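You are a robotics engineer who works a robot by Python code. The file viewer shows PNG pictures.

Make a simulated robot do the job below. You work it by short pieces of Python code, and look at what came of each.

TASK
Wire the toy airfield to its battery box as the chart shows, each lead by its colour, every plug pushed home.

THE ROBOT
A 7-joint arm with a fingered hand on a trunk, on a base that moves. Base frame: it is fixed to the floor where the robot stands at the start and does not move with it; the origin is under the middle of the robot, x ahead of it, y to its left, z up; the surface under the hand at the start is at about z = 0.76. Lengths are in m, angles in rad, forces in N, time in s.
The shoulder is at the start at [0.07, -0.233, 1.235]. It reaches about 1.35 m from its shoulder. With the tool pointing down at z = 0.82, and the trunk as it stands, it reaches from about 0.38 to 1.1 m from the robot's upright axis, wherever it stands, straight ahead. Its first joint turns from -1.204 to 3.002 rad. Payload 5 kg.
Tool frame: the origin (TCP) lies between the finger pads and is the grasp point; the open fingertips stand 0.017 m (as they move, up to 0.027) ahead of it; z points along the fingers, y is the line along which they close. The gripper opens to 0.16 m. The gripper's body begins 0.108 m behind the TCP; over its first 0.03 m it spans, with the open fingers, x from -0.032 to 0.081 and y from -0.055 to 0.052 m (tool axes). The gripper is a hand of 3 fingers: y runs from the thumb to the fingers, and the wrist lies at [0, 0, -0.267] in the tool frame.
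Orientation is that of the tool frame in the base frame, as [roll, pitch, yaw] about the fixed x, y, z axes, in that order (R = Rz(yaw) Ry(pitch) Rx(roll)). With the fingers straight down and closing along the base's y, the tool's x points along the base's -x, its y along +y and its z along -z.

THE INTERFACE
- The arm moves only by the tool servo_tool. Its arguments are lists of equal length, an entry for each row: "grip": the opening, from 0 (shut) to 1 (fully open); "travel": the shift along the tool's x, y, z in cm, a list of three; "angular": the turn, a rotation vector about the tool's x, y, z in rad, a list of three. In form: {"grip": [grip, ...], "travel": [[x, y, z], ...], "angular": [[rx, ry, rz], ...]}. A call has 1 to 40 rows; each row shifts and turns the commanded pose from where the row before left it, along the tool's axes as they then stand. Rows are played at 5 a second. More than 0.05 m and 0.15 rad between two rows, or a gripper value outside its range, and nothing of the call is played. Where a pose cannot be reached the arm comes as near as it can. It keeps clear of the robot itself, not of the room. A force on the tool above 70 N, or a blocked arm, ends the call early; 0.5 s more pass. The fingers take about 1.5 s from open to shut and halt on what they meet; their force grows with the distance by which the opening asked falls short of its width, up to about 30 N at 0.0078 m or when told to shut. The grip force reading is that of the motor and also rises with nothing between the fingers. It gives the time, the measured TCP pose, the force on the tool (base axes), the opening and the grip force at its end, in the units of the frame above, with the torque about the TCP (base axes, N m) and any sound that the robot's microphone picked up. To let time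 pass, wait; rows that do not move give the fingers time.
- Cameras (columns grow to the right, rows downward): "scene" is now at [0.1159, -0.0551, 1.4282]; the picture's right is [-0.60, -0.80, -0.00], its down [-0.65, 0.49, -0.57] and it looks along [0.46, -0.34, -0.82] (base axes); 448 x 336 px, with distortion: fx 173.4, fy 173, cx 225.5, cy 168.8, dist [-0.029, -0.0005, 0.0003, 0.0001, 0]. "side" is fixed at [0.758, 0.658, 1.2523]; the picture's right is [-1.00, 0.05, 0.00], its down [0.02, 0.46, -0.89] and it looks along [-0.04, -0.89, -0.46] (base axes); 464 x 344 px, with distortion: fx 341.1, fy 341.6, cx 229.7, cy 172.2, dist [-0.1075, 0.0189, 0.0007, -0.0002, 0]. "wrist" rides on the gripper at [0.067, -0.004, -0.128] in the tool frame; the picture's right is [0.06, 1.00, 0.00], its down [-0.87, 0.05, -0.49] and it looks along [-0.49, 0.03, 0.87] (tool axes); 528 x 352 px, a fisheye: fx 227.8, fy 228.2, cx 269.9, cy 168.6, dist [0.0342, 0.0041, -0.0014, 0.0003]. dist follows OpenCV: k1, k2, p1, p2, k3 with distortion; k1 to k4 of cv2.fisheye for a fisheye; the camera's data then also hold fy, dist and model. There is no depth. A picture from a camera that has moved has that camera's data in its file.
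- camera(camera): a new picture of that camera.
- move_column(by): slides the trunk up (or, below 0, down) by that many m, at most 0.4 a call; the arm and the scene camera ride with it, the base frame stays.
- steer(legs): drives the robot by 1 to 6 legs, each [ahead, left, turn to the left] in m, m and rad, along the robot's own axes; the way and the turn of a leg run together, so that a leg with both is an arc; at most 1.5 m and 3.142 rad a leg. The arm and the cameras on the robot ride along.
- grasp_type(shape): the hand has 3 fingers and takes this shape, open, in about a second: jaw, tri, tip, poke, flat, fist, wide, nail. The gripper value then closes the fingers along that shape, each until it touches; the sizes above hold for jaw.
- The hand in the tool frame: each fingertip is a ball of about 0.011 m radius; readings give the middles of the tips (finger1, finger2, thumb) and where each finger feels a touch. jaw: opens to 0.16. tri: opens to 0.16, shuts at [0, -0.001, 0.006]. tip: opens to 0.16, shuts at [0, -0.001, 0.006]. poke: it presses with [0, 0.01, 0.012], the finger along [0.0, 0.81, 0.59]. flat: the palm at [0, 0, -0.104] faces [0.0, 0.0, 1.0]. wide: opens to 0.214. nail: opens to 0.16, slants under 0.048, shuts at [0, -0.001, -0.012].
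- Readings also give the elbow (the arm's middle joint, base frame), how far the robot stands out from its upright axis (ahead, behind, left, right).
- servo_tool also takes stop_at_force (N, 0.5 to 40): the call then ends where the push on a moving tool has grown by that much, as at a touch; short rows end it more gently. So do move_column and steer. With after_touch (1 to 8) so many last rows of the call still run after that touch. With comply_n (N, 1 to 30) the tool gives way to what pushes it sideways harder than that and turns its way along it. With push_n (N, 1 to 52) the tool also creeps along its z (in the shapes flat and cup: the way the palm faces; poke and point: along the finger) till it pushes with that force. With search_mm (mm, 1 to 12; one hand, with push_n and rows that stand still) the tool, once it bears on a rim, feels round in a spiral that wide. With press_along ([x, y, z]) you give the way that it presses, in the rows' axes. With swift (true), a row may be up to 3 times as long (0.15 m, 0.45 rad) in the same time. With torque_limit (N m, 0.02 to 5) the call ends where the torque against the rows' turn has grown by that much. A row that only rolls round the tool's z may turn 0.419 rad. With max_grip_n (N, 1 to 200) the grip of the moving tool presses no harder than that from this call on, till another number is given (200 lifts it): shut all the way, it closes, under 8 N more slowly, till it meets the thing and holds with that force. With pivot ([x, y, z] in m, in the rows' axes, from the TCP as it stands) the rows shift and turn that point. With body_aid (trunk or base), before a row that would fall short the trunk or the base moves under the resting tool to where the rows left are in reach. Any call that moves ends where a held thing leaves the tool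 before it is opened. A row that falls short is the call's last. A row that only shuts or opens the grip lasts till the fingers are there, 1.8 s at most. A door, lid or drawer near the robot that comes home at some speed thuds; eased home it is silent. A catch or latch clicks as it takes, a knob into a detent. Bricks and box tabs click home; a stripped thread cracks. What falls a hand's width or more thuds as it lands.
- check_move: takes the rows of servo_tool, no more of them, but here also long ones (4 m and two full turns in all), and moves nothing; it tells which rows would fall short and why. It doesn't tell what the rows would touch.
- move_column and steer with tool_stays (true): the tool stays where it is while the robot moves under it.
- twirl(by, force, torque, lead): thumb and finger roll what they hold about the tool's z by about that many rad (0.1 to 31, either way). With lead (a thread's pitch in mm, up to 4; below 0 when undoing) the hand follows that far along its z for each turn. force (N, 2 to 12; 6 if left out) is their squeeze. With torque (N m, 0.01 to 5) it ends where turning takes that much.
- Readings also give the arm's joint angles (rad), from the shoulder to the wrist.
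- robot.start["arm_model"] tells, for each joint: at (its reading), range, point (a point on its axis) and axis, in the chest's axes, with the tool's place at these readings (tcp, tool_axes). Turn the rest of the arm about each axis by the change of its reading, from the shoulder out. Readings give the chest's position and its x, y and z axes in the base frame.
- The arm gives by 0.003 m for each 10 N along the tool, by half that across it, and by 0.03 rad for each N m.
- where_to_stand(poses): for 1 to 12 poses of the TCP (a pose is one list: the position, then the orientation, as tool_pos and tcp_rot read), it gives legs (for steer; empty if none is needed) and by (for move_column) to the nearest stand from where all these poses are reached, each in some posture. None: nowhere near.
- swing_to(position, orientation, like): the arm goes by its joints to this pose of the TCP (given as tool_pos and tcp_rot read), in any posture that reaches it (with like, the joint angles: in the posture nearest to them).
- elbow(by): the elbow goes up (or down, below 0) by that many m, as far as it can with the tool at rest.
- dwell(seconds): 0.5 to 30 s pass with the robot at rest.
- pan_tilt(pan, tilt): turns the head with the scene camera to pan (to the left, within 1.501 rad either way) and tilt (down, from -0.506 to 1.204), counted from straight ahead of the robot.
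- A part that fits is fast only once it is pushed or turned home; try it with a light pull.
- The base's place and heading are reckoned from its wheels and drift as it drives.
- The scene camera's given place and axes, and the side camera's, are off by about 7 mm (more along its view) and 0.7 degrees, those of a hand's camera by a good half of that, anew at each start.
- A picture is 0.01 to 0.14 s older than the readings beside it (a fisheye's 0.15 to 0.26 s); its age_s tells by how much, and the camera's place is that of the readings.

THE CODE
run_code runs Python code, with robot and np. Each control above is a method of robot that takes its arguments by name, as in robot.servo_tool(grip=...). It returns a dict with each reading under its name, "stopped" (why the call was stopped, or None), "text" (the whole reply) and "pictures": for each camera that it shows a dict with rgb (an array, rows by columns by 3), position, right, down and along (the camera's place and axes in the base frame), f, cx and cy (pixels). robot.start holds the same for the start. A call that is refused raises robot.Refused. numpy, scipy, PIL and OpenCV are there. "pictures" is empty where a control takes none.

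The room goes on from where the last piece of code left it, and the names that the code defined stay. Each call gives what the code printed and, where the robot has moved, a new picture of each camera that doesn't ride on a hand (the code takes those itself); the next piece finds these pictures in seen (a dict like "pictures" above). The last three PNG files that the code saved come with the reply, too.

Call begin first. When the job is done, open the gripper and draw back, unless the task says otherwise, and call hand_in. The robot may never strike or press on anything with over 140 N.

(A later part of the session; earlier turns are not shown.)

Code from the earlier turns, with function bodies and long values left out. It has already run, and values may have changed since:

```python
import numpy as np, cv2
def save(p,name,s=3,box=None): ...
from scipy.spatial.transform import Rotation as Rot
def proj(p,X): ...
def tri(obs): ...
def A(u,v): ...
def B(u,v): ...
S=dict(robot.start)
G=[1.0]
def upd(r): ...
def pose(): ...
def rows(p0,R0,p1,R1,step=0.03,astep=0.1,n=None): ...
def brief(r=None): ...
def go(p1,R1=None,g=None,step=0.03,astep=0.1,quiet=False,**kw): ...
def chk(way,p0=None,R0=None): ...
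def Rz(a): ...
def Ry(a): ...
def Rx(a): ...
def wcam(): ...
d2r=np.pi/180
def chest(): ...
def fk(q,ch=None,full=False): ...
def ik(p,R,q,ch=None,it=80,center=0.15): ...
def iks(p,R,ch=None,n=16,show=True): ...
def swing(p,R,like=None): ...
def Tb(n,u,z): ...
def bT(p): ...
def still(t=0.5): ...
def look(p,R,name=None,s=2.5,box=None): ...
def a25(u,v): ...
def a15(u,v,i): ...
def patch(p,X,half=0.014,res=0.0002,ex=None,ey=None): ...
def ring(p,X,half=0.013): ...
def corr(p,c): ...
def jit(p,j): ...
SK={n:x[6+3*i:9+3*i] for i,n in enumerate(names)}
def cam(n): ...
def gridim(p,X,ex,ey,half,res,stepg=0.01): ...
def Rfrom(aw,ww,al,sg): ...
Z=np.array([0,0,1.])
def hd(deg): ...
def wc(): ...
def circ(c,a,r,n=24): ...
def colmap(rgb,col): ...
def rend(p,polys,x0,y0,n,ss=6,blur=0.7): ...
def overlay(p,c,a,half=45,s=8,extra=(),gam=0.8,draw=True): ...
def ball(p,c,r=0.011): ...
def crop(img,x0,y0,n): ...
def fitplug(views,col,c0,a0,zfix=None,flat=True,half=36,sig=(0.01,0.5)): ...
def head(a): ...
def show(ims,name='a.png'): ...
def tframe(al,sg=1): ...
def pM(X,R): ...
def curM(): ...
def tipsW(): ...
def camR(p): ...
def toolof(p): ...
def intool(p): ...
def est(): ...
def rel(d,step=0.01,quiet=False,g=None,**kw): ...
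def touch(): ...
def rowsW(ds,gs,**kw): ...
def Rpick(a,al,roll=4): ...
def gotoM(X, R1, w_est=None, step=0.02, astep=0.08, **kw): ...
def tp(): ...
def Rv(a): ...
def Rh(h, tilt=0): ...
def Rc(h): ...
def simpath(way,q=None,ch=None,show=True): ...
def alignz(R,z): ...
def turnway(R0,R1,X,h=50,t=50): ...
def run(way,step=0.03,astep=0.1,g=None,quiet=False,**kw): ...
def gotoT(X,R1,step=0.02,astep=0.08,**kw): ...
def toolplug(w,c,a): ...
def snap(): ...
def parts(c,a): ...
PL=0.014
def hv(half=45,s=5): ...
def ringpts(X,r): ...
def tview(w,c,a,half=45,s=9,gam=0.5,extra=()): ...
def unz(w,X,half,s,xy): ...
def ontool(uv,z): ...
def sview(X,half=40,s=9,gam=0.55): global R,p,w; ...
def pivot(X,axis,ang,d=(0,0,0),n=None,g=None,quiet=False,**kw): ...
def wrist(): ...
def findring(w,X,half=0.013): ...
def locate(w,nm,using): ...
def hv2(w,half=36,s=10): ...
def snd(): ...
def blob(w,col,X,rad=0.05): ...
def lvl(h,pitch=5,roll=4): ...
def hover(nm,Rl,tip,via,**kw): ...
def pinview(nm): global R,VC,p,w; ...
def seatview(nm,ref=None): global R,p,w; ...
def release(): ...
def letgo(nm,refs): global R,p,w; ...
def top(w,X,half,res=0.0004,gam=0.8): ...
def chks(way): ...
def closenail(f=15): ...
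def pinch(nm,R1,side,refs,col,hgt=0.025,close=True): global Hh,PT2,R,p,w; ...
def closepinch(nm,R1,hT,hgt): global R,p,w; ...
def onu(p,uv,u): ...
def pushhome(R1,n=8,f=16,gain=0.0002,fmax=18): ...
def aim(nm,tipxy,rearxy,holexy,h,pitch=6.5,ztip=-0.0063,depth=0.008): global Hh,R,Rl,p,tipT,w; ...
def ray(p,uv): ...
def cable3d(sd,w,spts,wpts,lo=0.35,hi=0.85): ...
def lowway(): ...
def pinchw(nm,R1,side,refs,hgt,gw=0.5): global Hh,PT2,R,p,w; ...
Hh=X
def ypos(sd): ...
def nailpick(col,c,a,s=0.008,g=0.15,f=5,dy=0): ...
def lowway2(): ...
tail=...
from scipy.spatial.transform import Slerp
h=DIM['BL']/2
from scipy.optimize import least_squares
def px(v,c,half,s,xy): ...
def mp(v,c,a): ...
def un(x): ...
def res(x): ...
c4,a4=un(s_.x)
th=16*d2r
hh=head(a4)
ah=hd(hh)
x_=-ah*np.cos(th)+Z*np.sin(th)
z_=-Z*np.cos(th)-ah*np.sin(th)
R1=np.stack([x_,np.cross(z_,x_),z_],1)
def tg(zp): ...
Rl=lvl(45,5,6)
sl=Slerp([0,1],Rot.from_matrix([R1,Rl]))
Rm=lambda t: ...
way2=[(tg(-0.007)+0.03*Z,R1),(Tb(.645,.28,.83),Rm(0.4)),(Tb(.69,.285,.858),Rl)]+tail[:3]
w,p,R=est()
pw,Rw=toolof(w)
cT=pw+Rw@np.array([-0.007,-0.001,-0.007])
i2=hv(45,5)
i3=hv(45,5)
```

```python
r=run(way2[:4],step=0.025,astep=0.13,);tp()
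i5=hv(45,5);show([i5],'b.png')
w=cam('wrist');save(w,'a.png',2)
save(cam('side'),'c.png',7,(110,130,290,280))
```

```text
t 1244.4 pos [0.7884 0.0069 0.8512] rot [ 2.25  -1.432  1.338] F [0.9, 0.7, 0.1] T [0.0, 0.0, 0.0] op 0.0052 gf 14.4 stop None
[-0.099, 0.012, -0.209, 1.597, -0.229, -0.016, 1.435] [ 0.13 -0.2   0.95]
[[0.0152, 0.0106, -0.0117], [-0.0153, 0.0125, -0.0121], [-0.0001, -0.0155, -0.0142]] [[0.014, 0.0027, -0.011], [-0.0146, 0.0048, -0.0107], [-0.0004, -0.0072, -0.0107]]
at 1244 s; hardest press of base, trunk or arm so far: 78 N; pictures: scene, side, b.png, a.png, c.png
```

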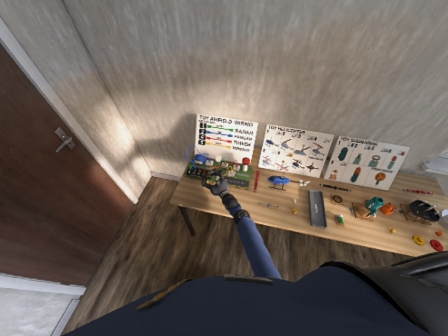

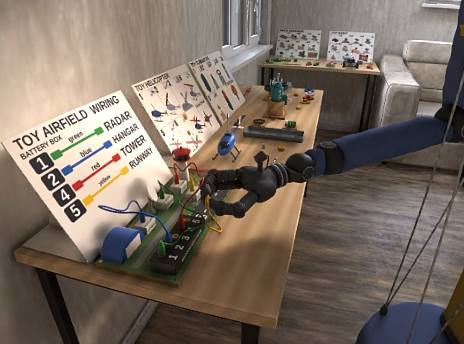

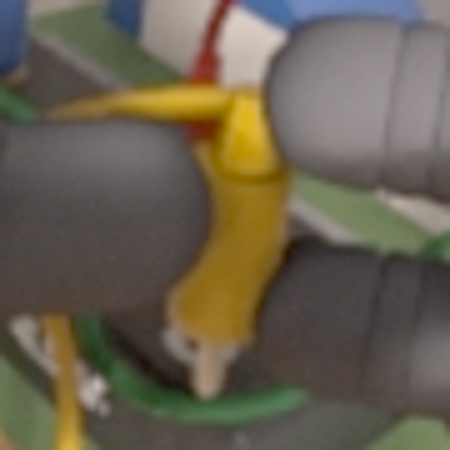

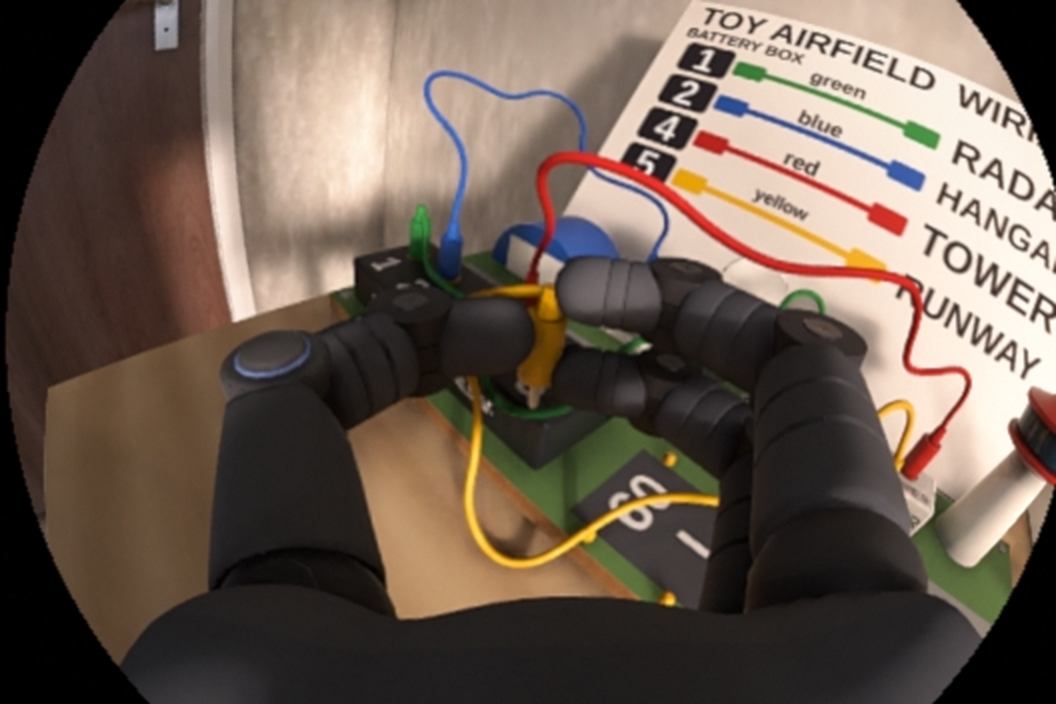

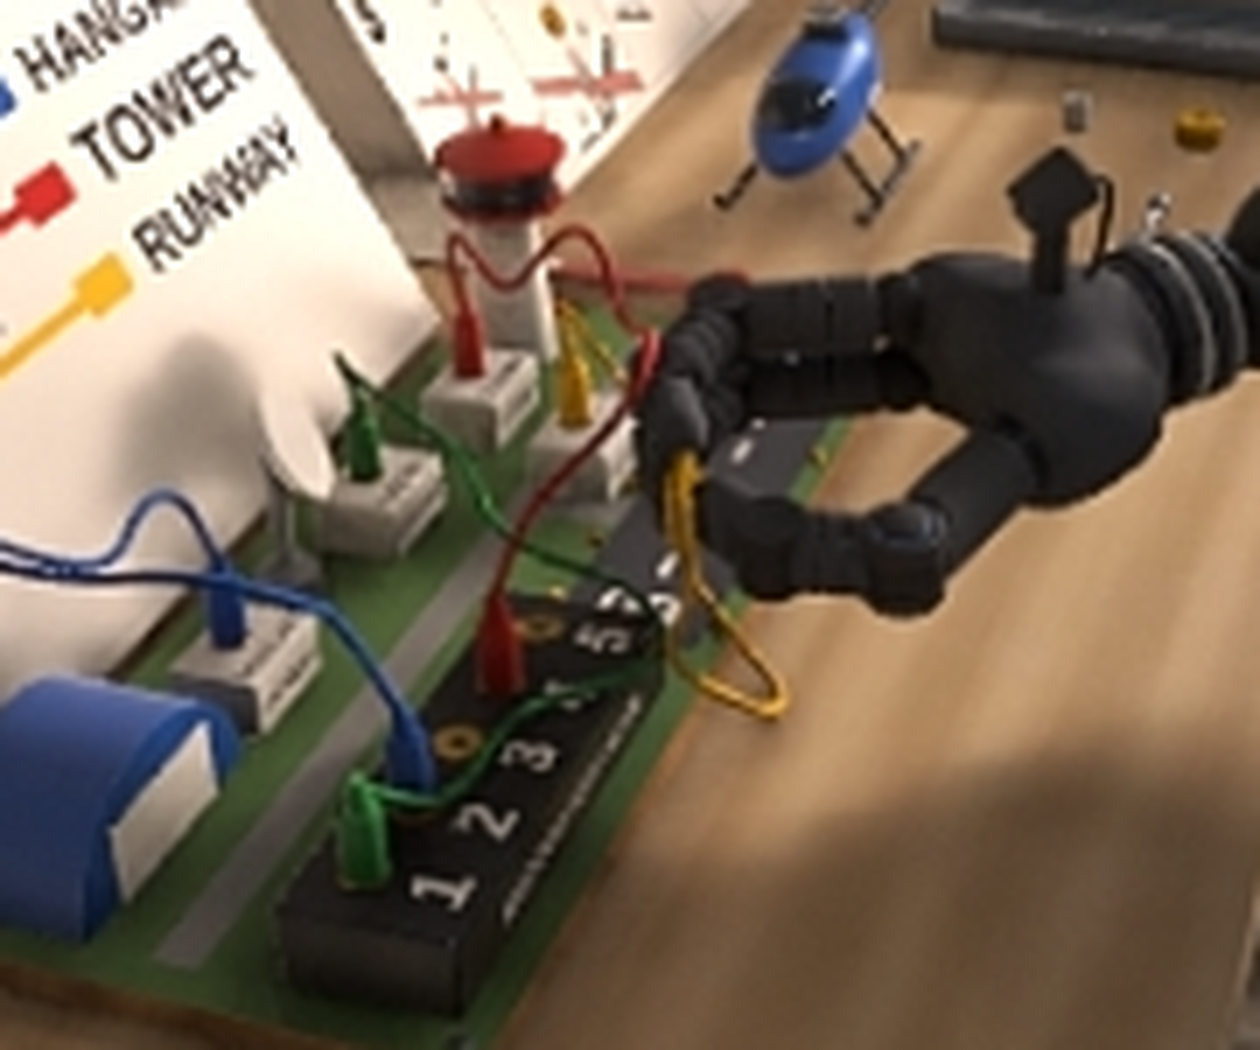

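```python
p0,R0=pose()
r=run([(0.5*(p0+tail[1][0])+0.004*Z,Rl),tail[1],tail[2]],step=0.012,astep=0.1);still();tp()
w=pinview('s5');save(w,'b.png',2)
save(cam('side'),'c.png',12,(150,170,250,250))
```

```text
t 1246.1 pos [0.8394 0.0107 0.8447] rot [ 2.258 -1.433  1.32 ] F [0.0, 1.4, 0.2] T [0.02, 0.03, -0.01] op 0.0052 gf 14.8 stop None
[-0.012, -0.005, -0.201, 1.497, -0.229, -0.005, 1.433] [ 0.17 -0.17  0.95]
[[0.0152, 0.0106, -0.0117], [-0.0153, 0.0125, -0.0121], [-0.0001, -0.0155, -0.0142]] [[0.0138, 0.0034, -0.0097], [-0.014, 0.0052, -0.0102], [0.0001, -0.0071, -0.0109]]
at 1247 s; hardest press of base, trunk or arm so far: 78 N; pictures: scene, side, a.png, b.png, c.png
```

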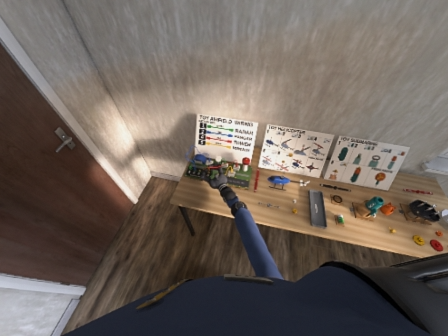

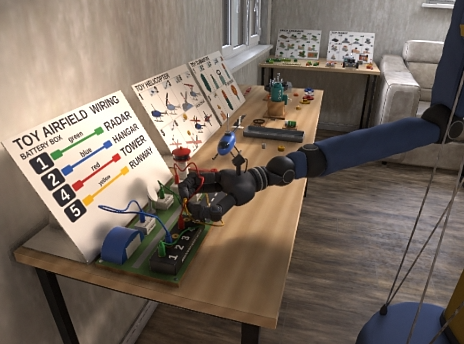

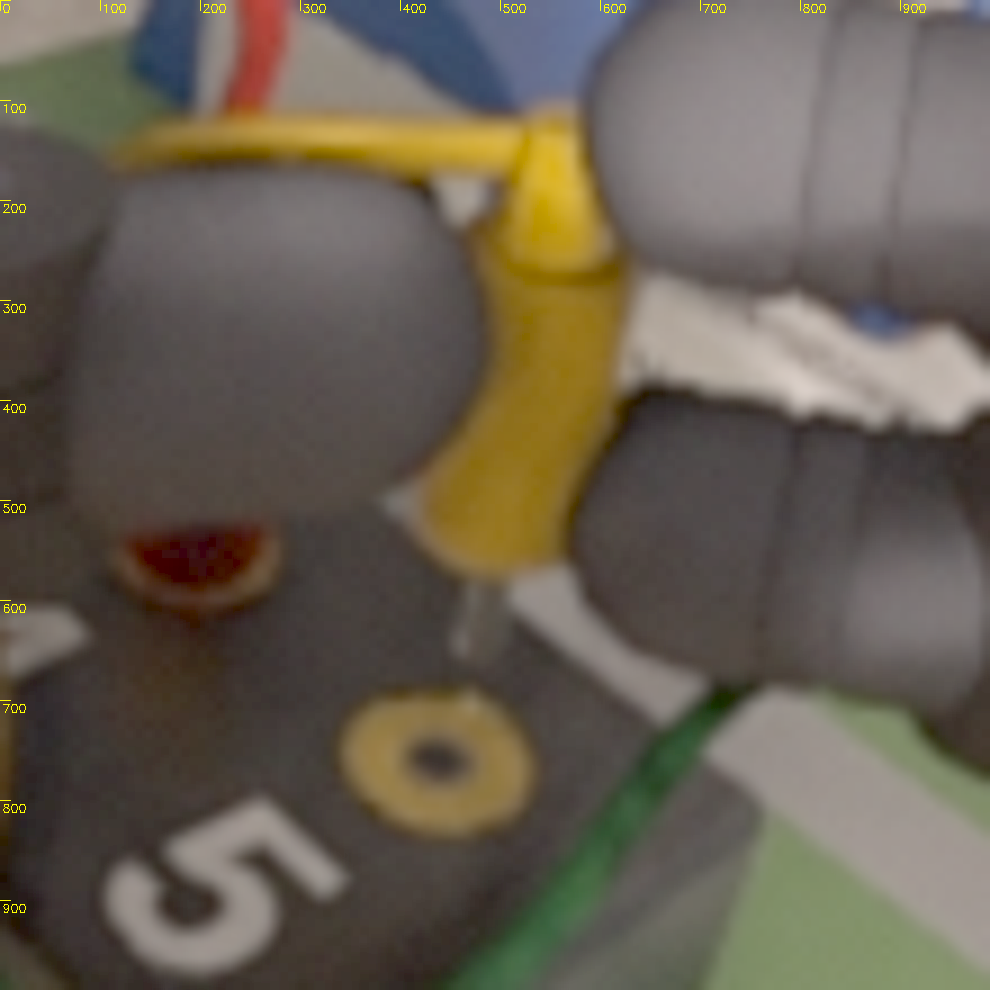

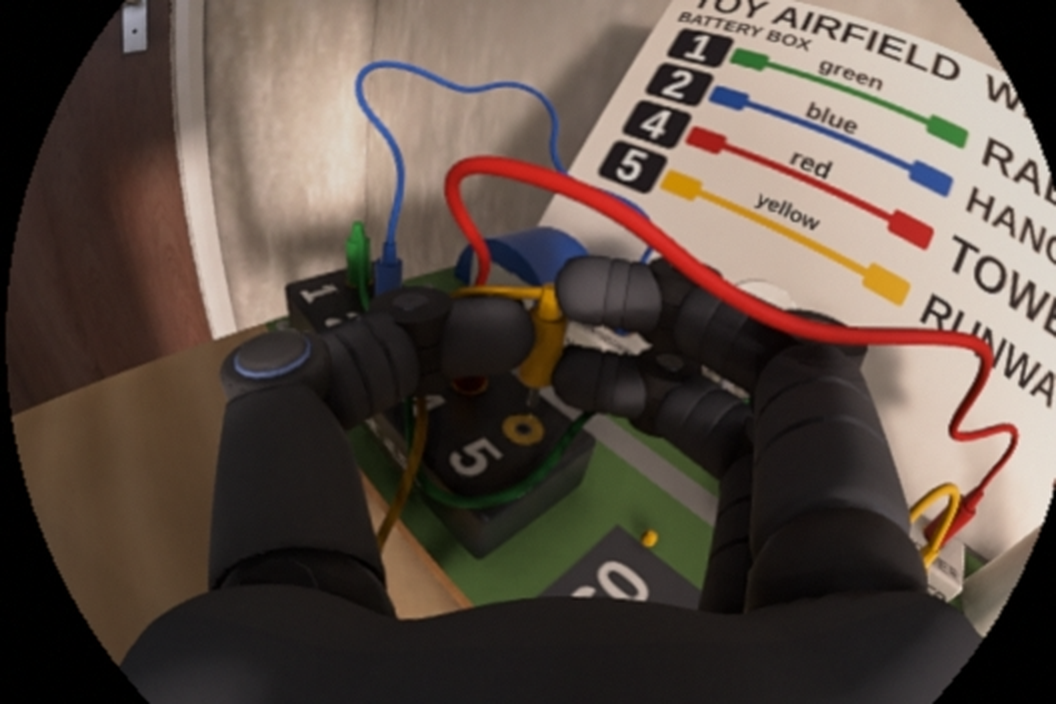

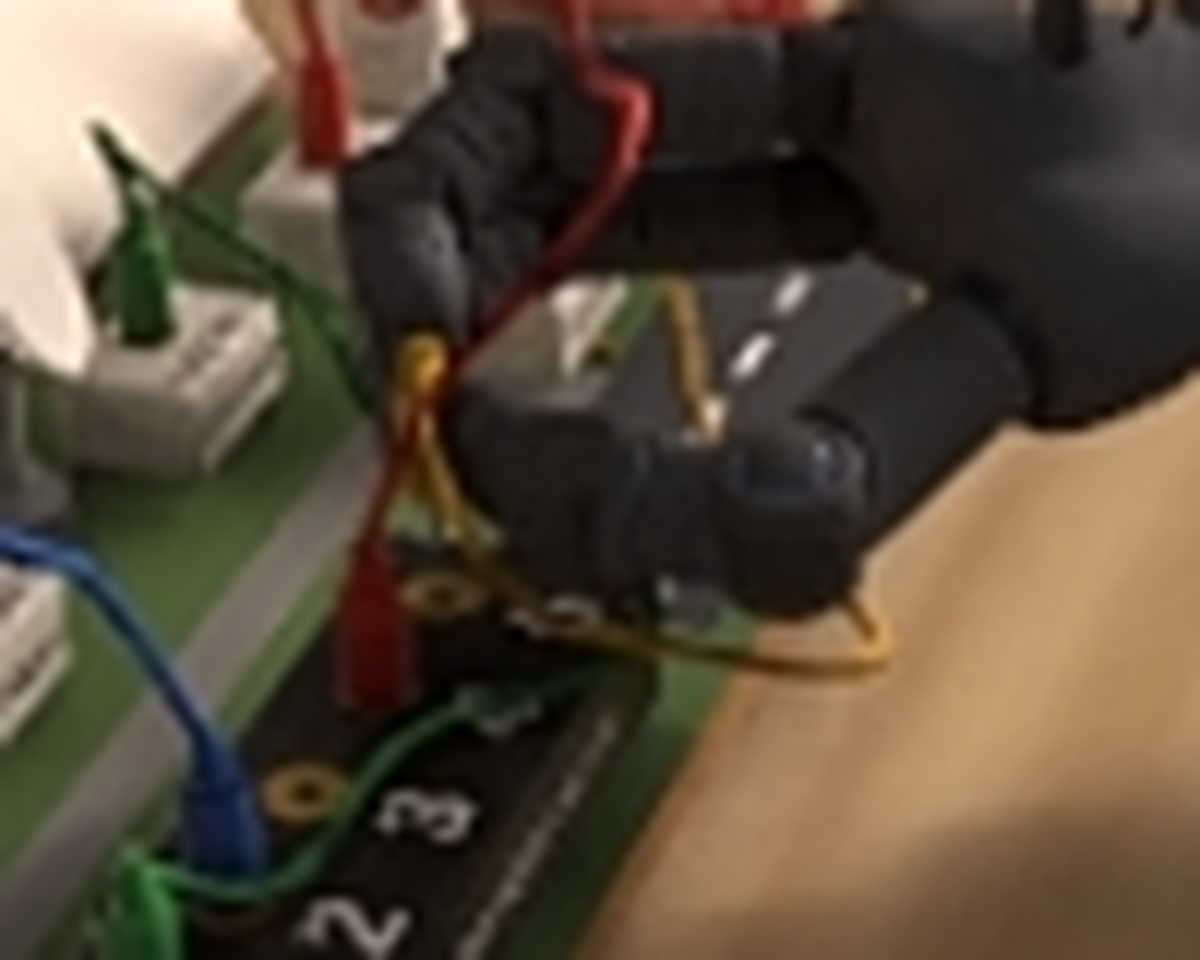

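```python
pw,Rw=toolof(w)
ob=np.array([unz(w,VC,55,9,q) for q in [(476,660),(488,577),(545,283),(556,128)]])
def unT(x):
    a=np.array([-1,x[3],x[4]]);return x[:3]*1e-3,a/np.linalg.norm(a)
def res(x):
    c,a=unT(x);return np.r_[(proj(w,mp(w,pw+Rw@c,Rw@a))-ob).ravel(),(x[2]+9)/0.7]
s_=least_squares(res,[-7,-1,-9,-0.08,0.03]);cT,aT=unT(s_.x);print(s_.x,np.round(s_.fun,1));print('tip',cT+aT*(h+PL),'axis world',bT(Rw@aT))
sd=cam('side')
show([overlay(w,pw+Rw@cT,Rw@aT,half=50,s=7,gam=0.5),overlay(sd,pw+Rw@cT,Rw@aT,half=25,s=14,gam=0.6,extra=[circ(SK['s5'],Z,0.008),circ(SK['s3'],Z,0.008)])])
```

```text
[-6.3444 -0.2747 -9.0469 -0.0704  0.0667] [ 0.   0.3  0.3 -0.6 -0.9 -0.2  0.6  0.4 -0.1]
tip [-0.0322 -0.0021 -0.0073] axis world [ 0.0114 -0.04   -0.9991]
at 1247 s; hardest press of base, trunk or arm so far: 78 N; pictures: a.png
```

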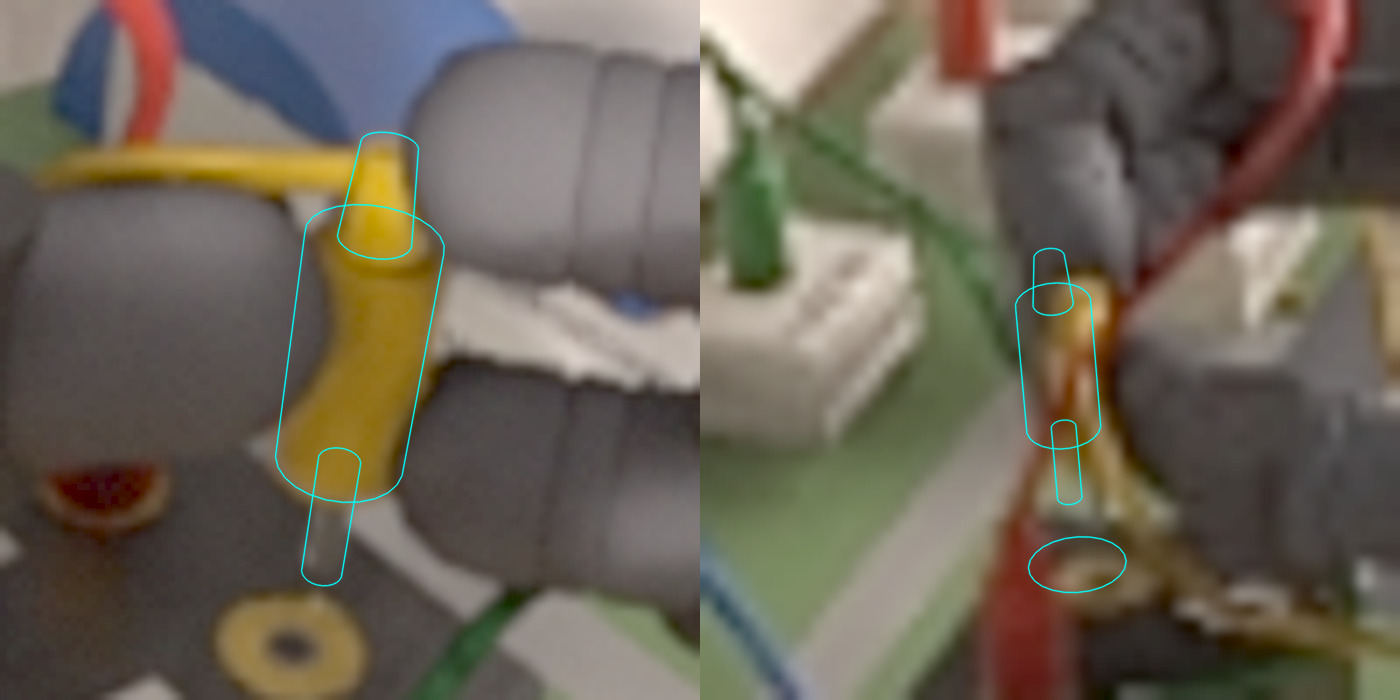

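```python
aim('s5',(476,660),(548,245),(438,758),45,pitch=5.6,ztip=-0.0073)
```

```text
tip [-0.032  -0.0021 -0.0073] roll 5.272803728643475 hole off [1.0919 0.3327 0.    ]
ring [ 0.6 -0.2  0. ] 0.8677723 tip-hole f,lf,z 0.5612501544135344 0.019865957058839177 4.952956885678761
t 1250.3 pos [0.8407 0.0118 0.8295] rot [ 2.387 -1.434  1.195] F [-0.6, -1.0, 1.0] T [-0.05, 0.03, -0.01] op 0.0055 gf 15.2 stop stopped in row 9: the force on the tool changed by as much as was asked; the commanded pose now lies on the row's line, as far along as the tool got
[[0.0152, 0.0106, -0.0117], [-0.0153, 0.0125, -0.0121], [-0.0001, -0.0155, -0.0142]] [[0.0147, 0.0029, -0.0111], [-0.0152, 0.0047, -0.0101], [-0.0017, -0.0066, -0.0108]]
wrist [0.598  0.1109 0.856 ]
tip-hole mm [-1.9281  0.1533 -4.8122]
at 1250 s; hardest press of base, trunk or arm so far: 78 N; pictures: scene, side, a.png
```

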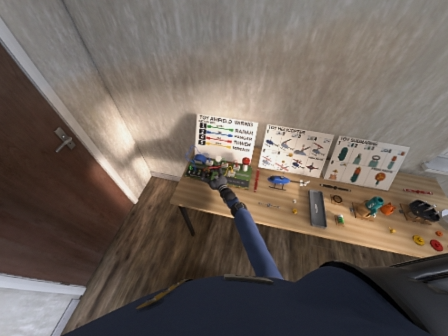

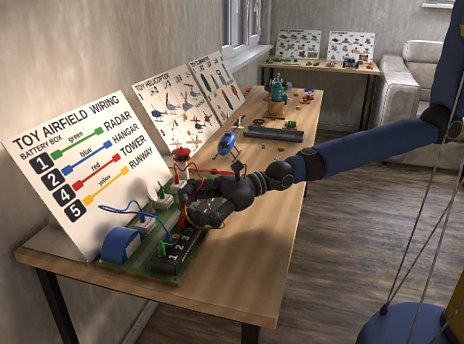

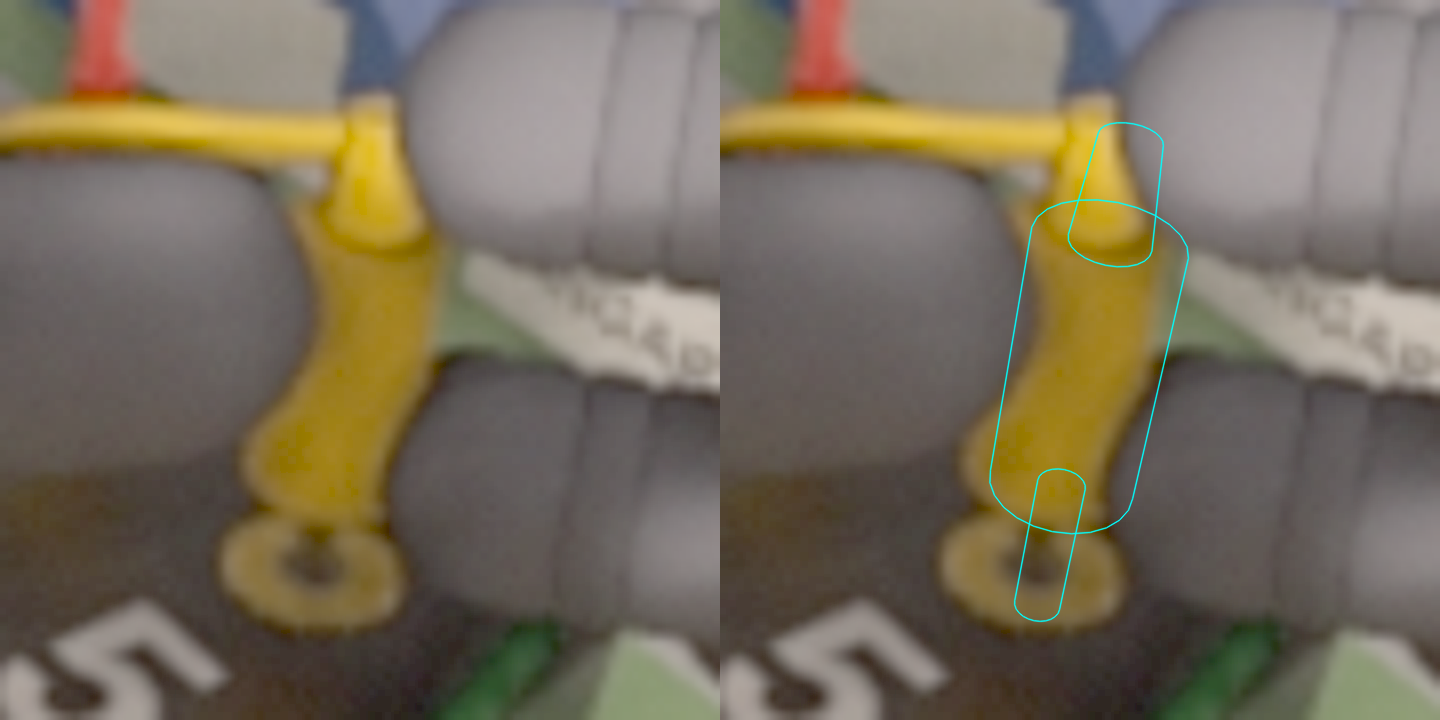

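```python
f=hd(45);lf=hd(135)
def mf(): F=np.array(S['mean force']);print('   f,lf,z',round(F@f,2),round(F@lf,2),round(F[2],2),'TCP z',round(pose()[0][2],4),'wrist z',round(wrist()[2],4))
rowsW([[0,0,0]]*3,[0]*3);mf()
for i in range(3):
    F=np.array(S['mean force']);d=np.clip(np.array([F[0],F[1],0])*0.0002,-0.0005,0.0005)
    rowsW([d-0.001*Z]+[[0,0,0]]*3,[0]*4);mf()
    if S['mean force'][2]>4: break
tp();seatview('s5')
```

```text
t 1251.0 pos [0.8407 0.0119 0.8295] rot [ 2.385 -1.434  1.197] F [-1.6, -2.1, 0.8] T [0.01, 0.05, 0.0] op 0.0055 gf 14.7 stop None
   f,lf,z -1.06 -0.11 0.94 TCP z 0.8295 wrist z 0.856
t 1251.9 pos [0.8404 0.0119 0.8294] rot [ 2.384 -1.434  1.199] F [-0.2, -1.5, 1.5] T [-0.04, 0.07, 0.02] op 0.0055 gf 14.8 stop None
   f,lf,z -1.12 -0.77 1.34 TCP z 0.8294 wrist z 0.8559
t 1252.8 pos [0.8404 0.012  0.8292] rot [ 2.383 -1.435  1.202] F [0.7, -1.0, 3.7] T [-0.05, 0.02, -0.01] op 0.0055 gf 15.0 stop None
   f,lf,z -0.83 -0.5 3.49 TCP z 0.8292 wrist z 0.8554
t 1253.7 pos [0.84   0.0107 0.8279] rot [ 2.385 -1.434  1.197] F [-0.6, 0.4, 3.3] T [-0.06, 0.03, 0.03] op 0.0055 gf 14.9 stop None
   f,lf,z -0.22 0.38 3.13 TCP z 0.8279 wrist z 0.8544
[[0.0152, 0.0106, -0.0117], [-0.0155, 0.0117, -0.0115], [-0.0001, -0.0155, -0.0142]] [[0.014, 0.0026, -0.01], [-0.0137, 0.0053, -0.0103], [-0.0021, -0.0075, -0.0114]]
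tip-hole mm [-0.4326 -0.7742 -6.0318]
at 1254 s; hardest press of base, trunk or arm so far: 78 N; pictures: scene, side, a.png
```

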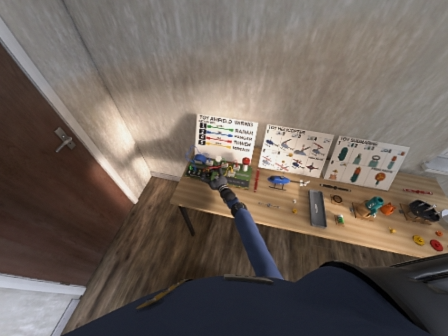

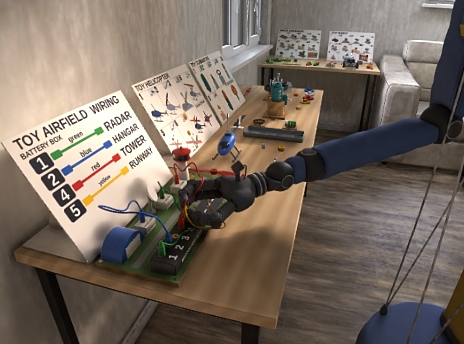

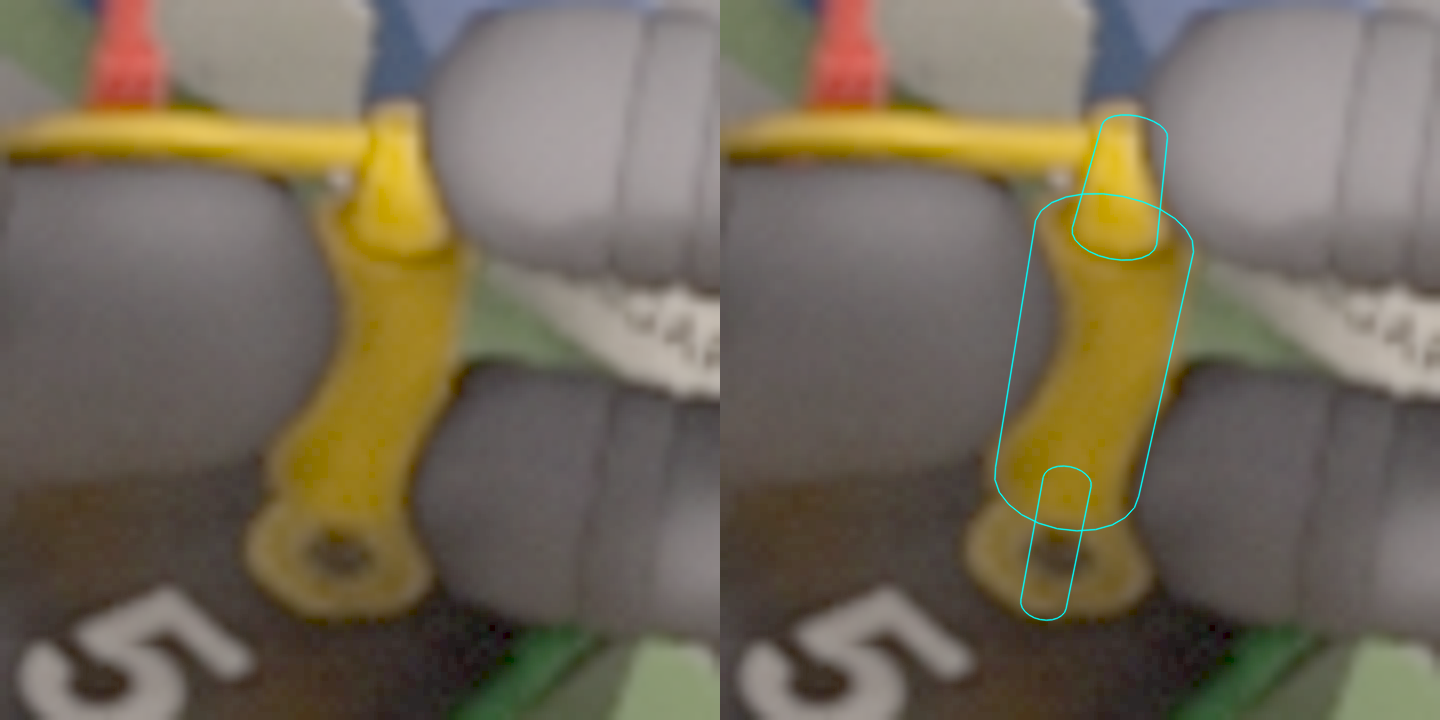

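```python
rowsW([-0.0003*f-0.0008*Z]+[[0,0,0]]*3,[0]*4);mf()
release()
w,p,R=est();i1=overlay(w,Hh+0.019*Z,-Z,half=45,s=6,gam=0.45)
p0,R0=pose()
go(p0-0.02*f+0.006*Z,step=0.007);still()
w,p,R=est();i2=overlay(w,Hh+0.019*Z,-Z,half=45,s=6,gam=0.45)
show([i1,i2]);save(w,'b.png',2)
save(cam('side'),'c.png',12,(150,170,250,250))
```

```text
t 1254.6 pos [0.84   0.0107 0.8279] rot [ 2.385 -1.435  1.197] F [-0.7, -0.5, 3.2] T [0.0, 0.07, 0.02] op 0.0055 gf 15.5 stop None
   f,lf,z -0.26 0.35 2.72 TCP z 0.8279 wrist z 0.8542
t 1256.8 pos [0.8404 0.0089 0.8278] rot [ 2.382 -1.437  1.199] F [-0.3, 0.0, 0.4] T [0.04, 0.01, -0.03] op 0.0269 gf 0.1 stop None
[[0.0145, 0.0245, -0.0118], [-0.0148, 0.0242, -0.0118], [-0.0005, -0.0269, -0.0128]] no touch
t 1257.8 pos [0.822  0.0029 0.8337] rot [ 2.389 -1.434  1.193] F [-0.2, -0.7, -0.1] T [-0.01, 0.04, -0.02] op 0.027 gf 0.1 stop None
at 1258 s; hardest press of base, trunk or arm so far: 78 N; pictures: scene, side, a.png, b.png, c.png
```

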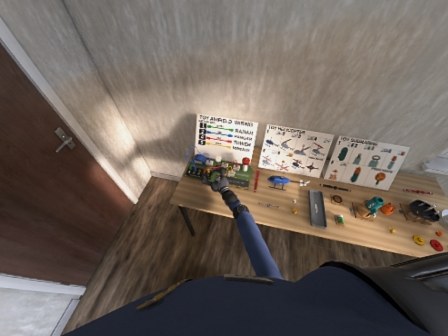

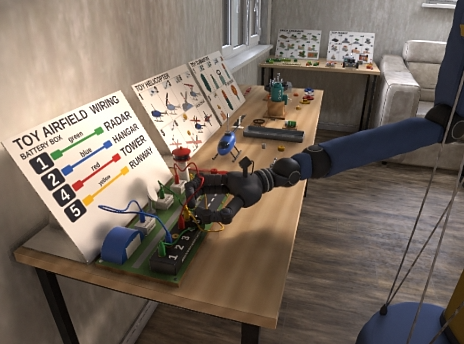

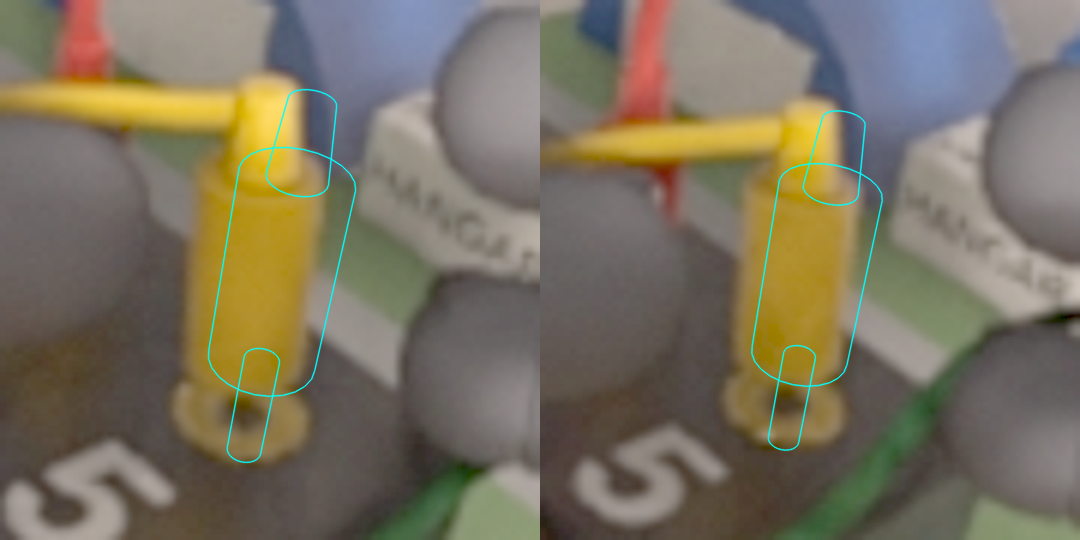

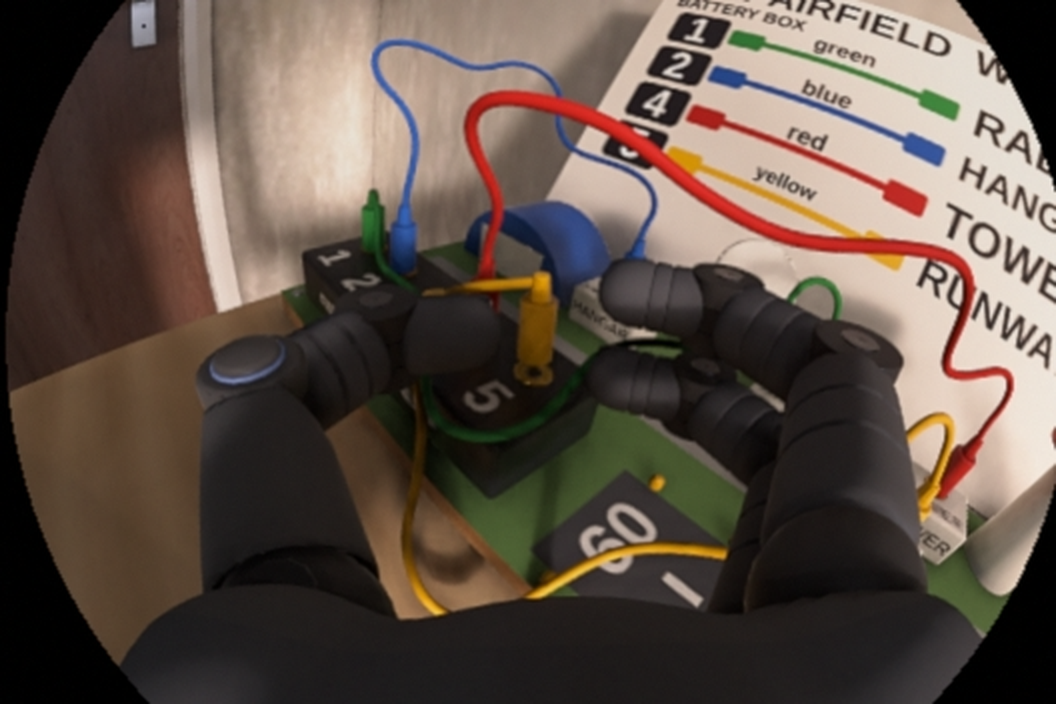

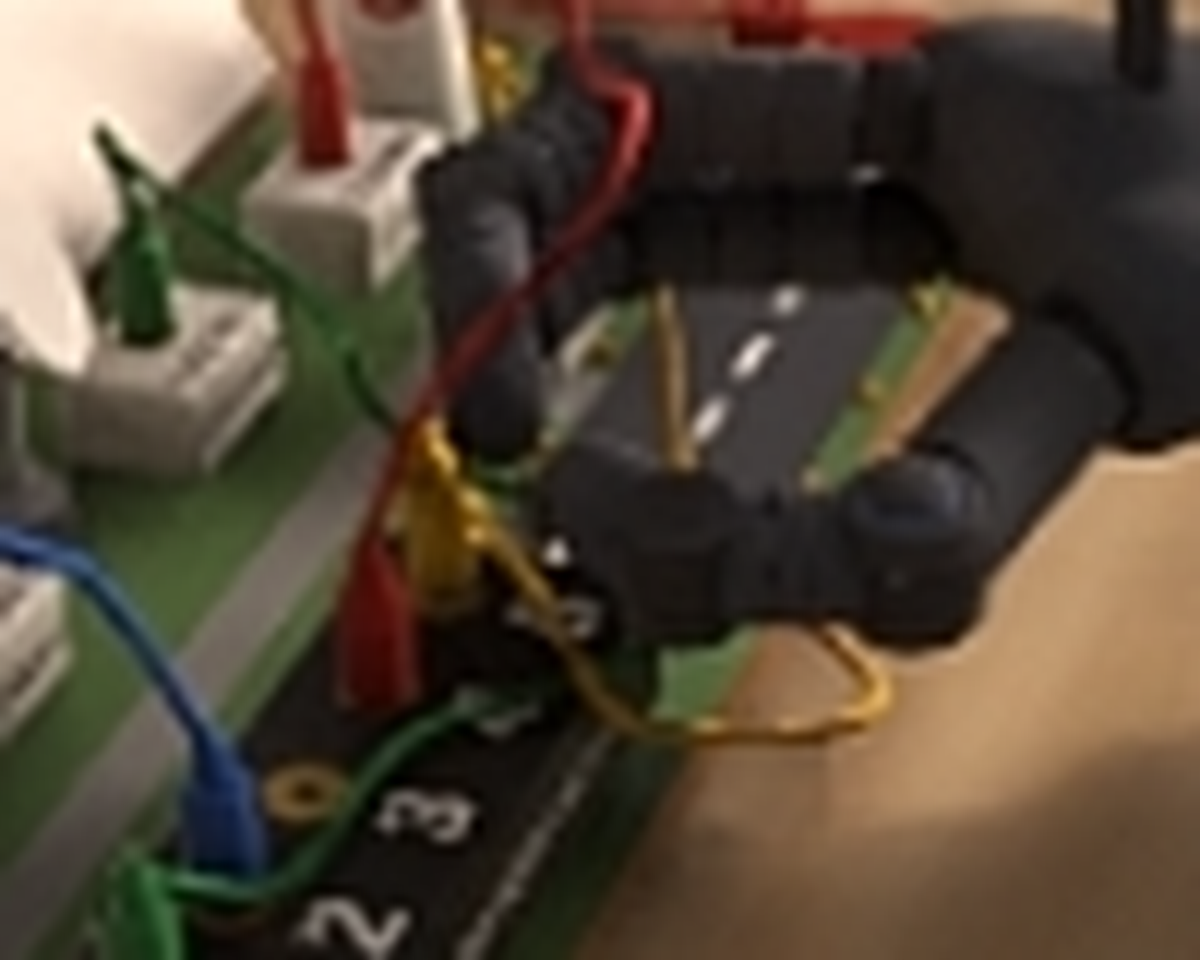

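```python
r=go(p0-0.10*f+0.018*Z,step=0.012,stop_at_force=6);still()
w,p,R=est();i1=overlay(w,Hh+0.019*Z,-Z,half=35,s=8,gam=0.45);save(w,'b.png',2);show([i1])
Hs5=Hh.copy()
Rr=pose()[1]
way=[(Tb(.67,.21,.865),Rr),(Tb(.66,.27,.95),Rr)]+turnway(Rr,Rc(-90),Tb(.66,.28,.96))
print(chks(way),len(way))
save(cam('side'),'c.png',7,(110,130,290,280))
```

```text
t 1262.0 pos [ 0.7473 -0.0353  0.8459] rot [ 2.386 -1.437  1.197] F [0.4, 0.3, 0.0] T [0.05, -0.02, -0.03] op 0.027 gf 0.1 stop None
(25, 'every row is in reach') 8
at 1263 s; hardest press of base, trunk or arm so far: 78 N; pictures: scene, side, b.png, a.png, c.png
```

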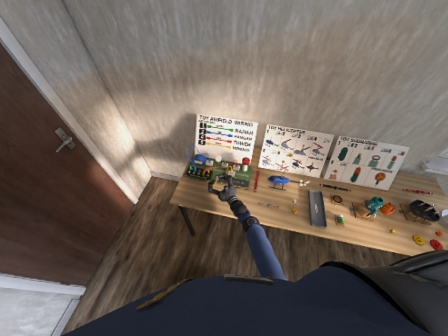

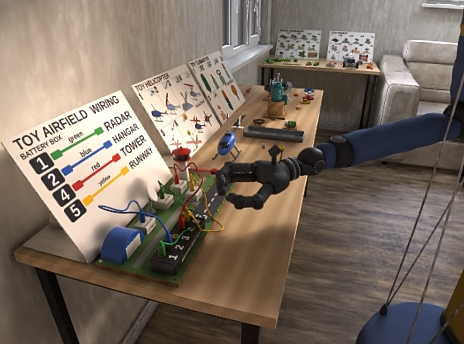

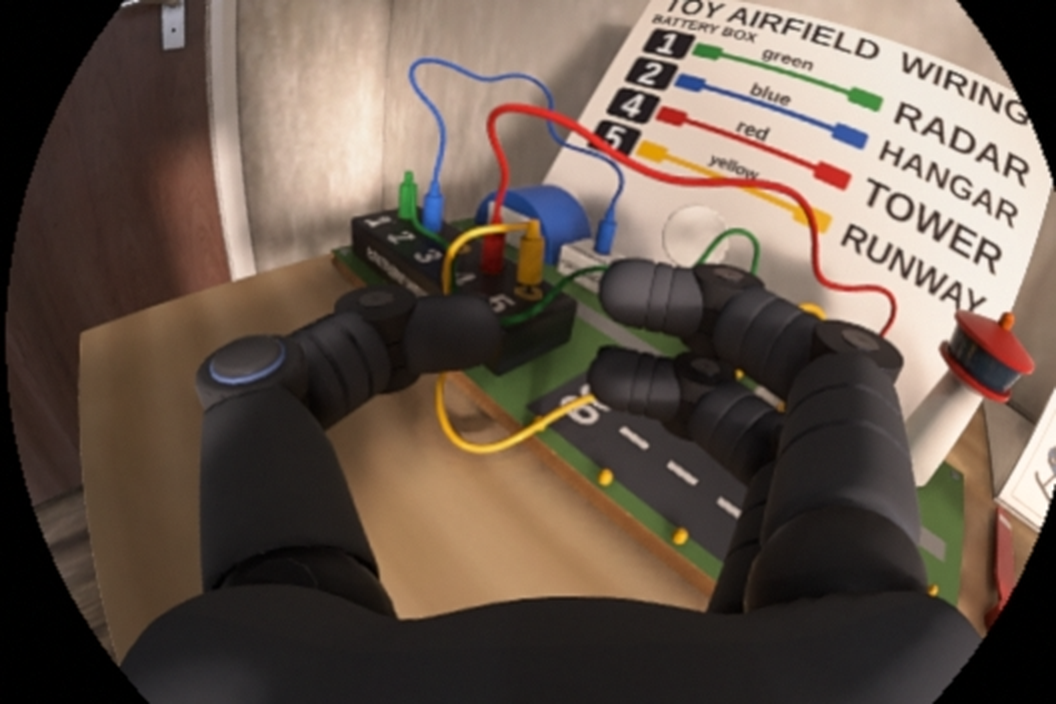

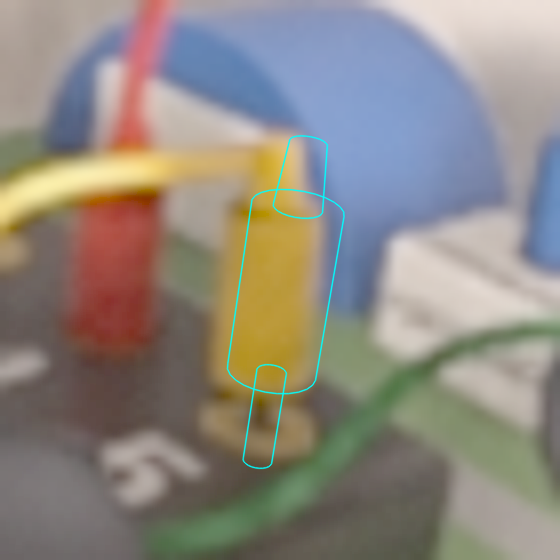

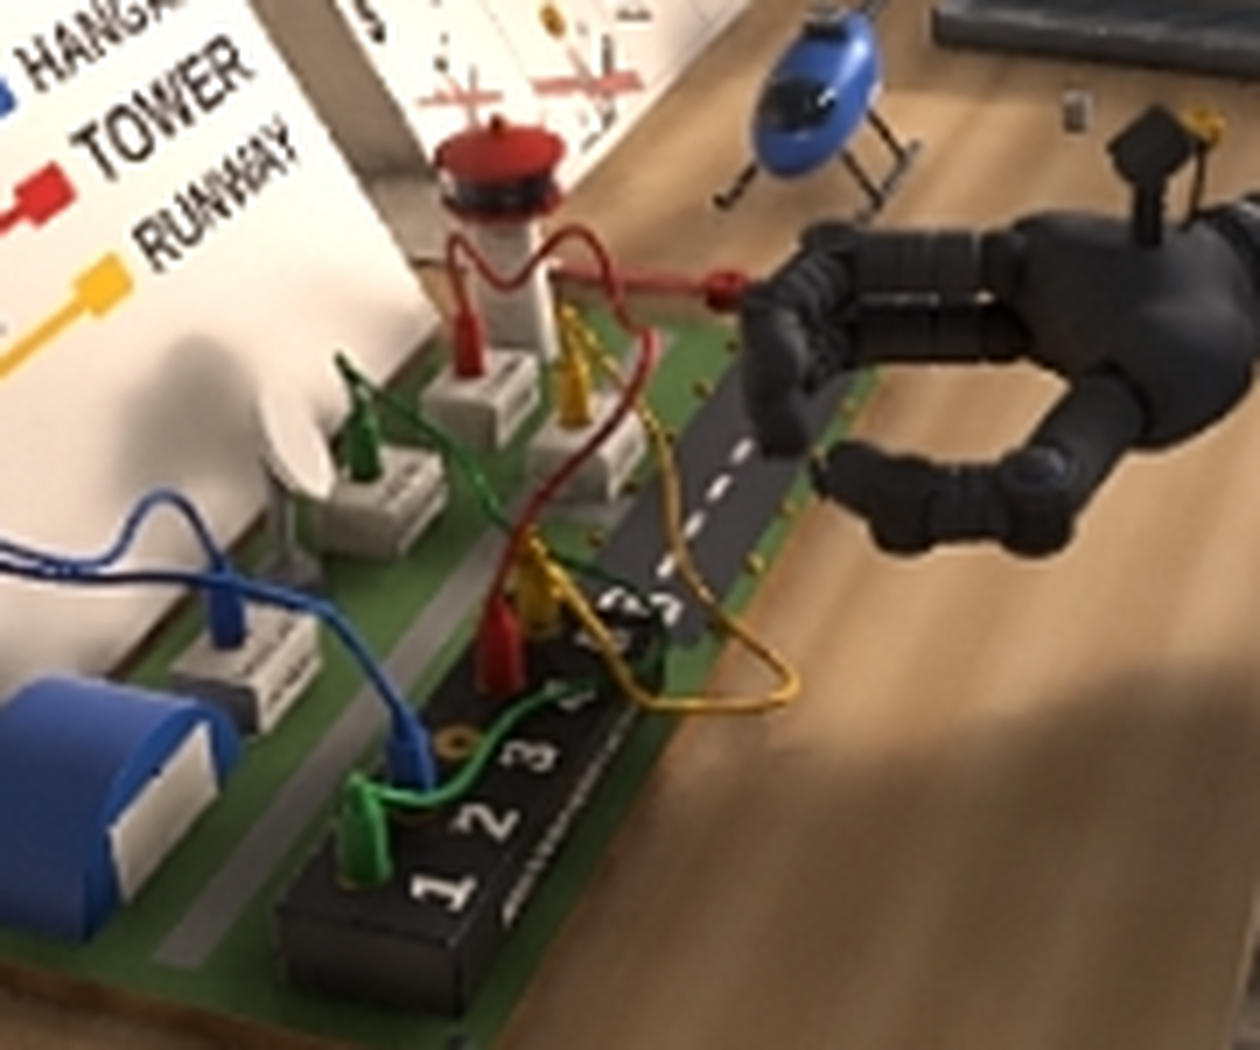

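```python
R1=Rc(90);PT=np.array([0.0082,0.002,0.0055])
way=[(Tb(.67,.21,.865),Rr),(Tb(.66,.27,.95),Rr)]+turnway(Rr,R1,Tb(.66,.28,.96))
w2=[(SK['s5']+0.155*Z-R1@PT,R1),(SK['s5']+0.05*Z-R1@PT,R1),(SK['s5']+0.015*Z-R1@PT,R1)]
c_=chks(way+w2);print(c_)
if 'every row' in c_[1]:
    run(way,step=0.03,astep=0.12)
    upd(robot.grasp_type(shape='tip'));G[0]=1.0
    rowsW([[0,0,0]]*4,[0.6]*4)
    go(*w2[0],step=0.02);still()
    w,p,R=est();save(w,'a.png',2.5);tp()
    save(cam('side'),'c.png',6,(110,100,290,280))
```

```text
(17, 'would fall short: row 11, 12, 13, 14 (row 11: joint 5, 7 at its end (1 is at the shoulder); short by 0.001 m and 0.192 rad; another posture of the arm')
at 1263 s; hardest press of base, trunk or arm so far: 78 N; pictures: scene, side
```

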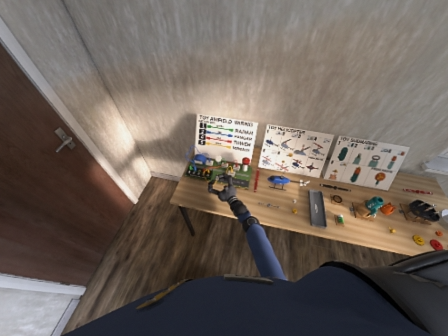

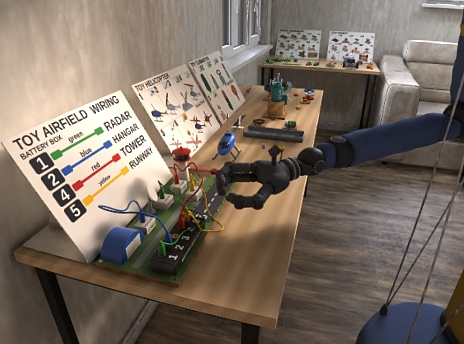

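```python
pre=[(Tb(.67,.21,.865),Rr),(Tb(.66,.27,.95),Rr)]
for name,mid in {'a':[(Tb(.66,.28,.96),Rc(45)),(Tb(.70,.28,.96),Rc(90))],'b':[(Tb(.66,.28,.96),Rc(35)),(Tb(.72,.28,.96),Rc(60)),(Tb(.76,.28,.96),Rc(90))]}.items():
    print(name,chks(pre+mid+w2))
```

```text
a (15, 'would fall short: row 8, 9, 10, 11, 12 (row 8: joint 6 at its end (1 is at the shoulder); short by 0.001 m and 0.105 rad; another posture of the arm r')
b (16, 'would fall short: row 8, 9, 10, 11, 12, 13 (row 8: joint 6 at its end (1 is at the shoulder); short by 0.001 m and 0.105 rad; another posture of the a')
at 1263 s; hardest press of base, trunk or arm so far: 78 N; pictures: scene, side
```

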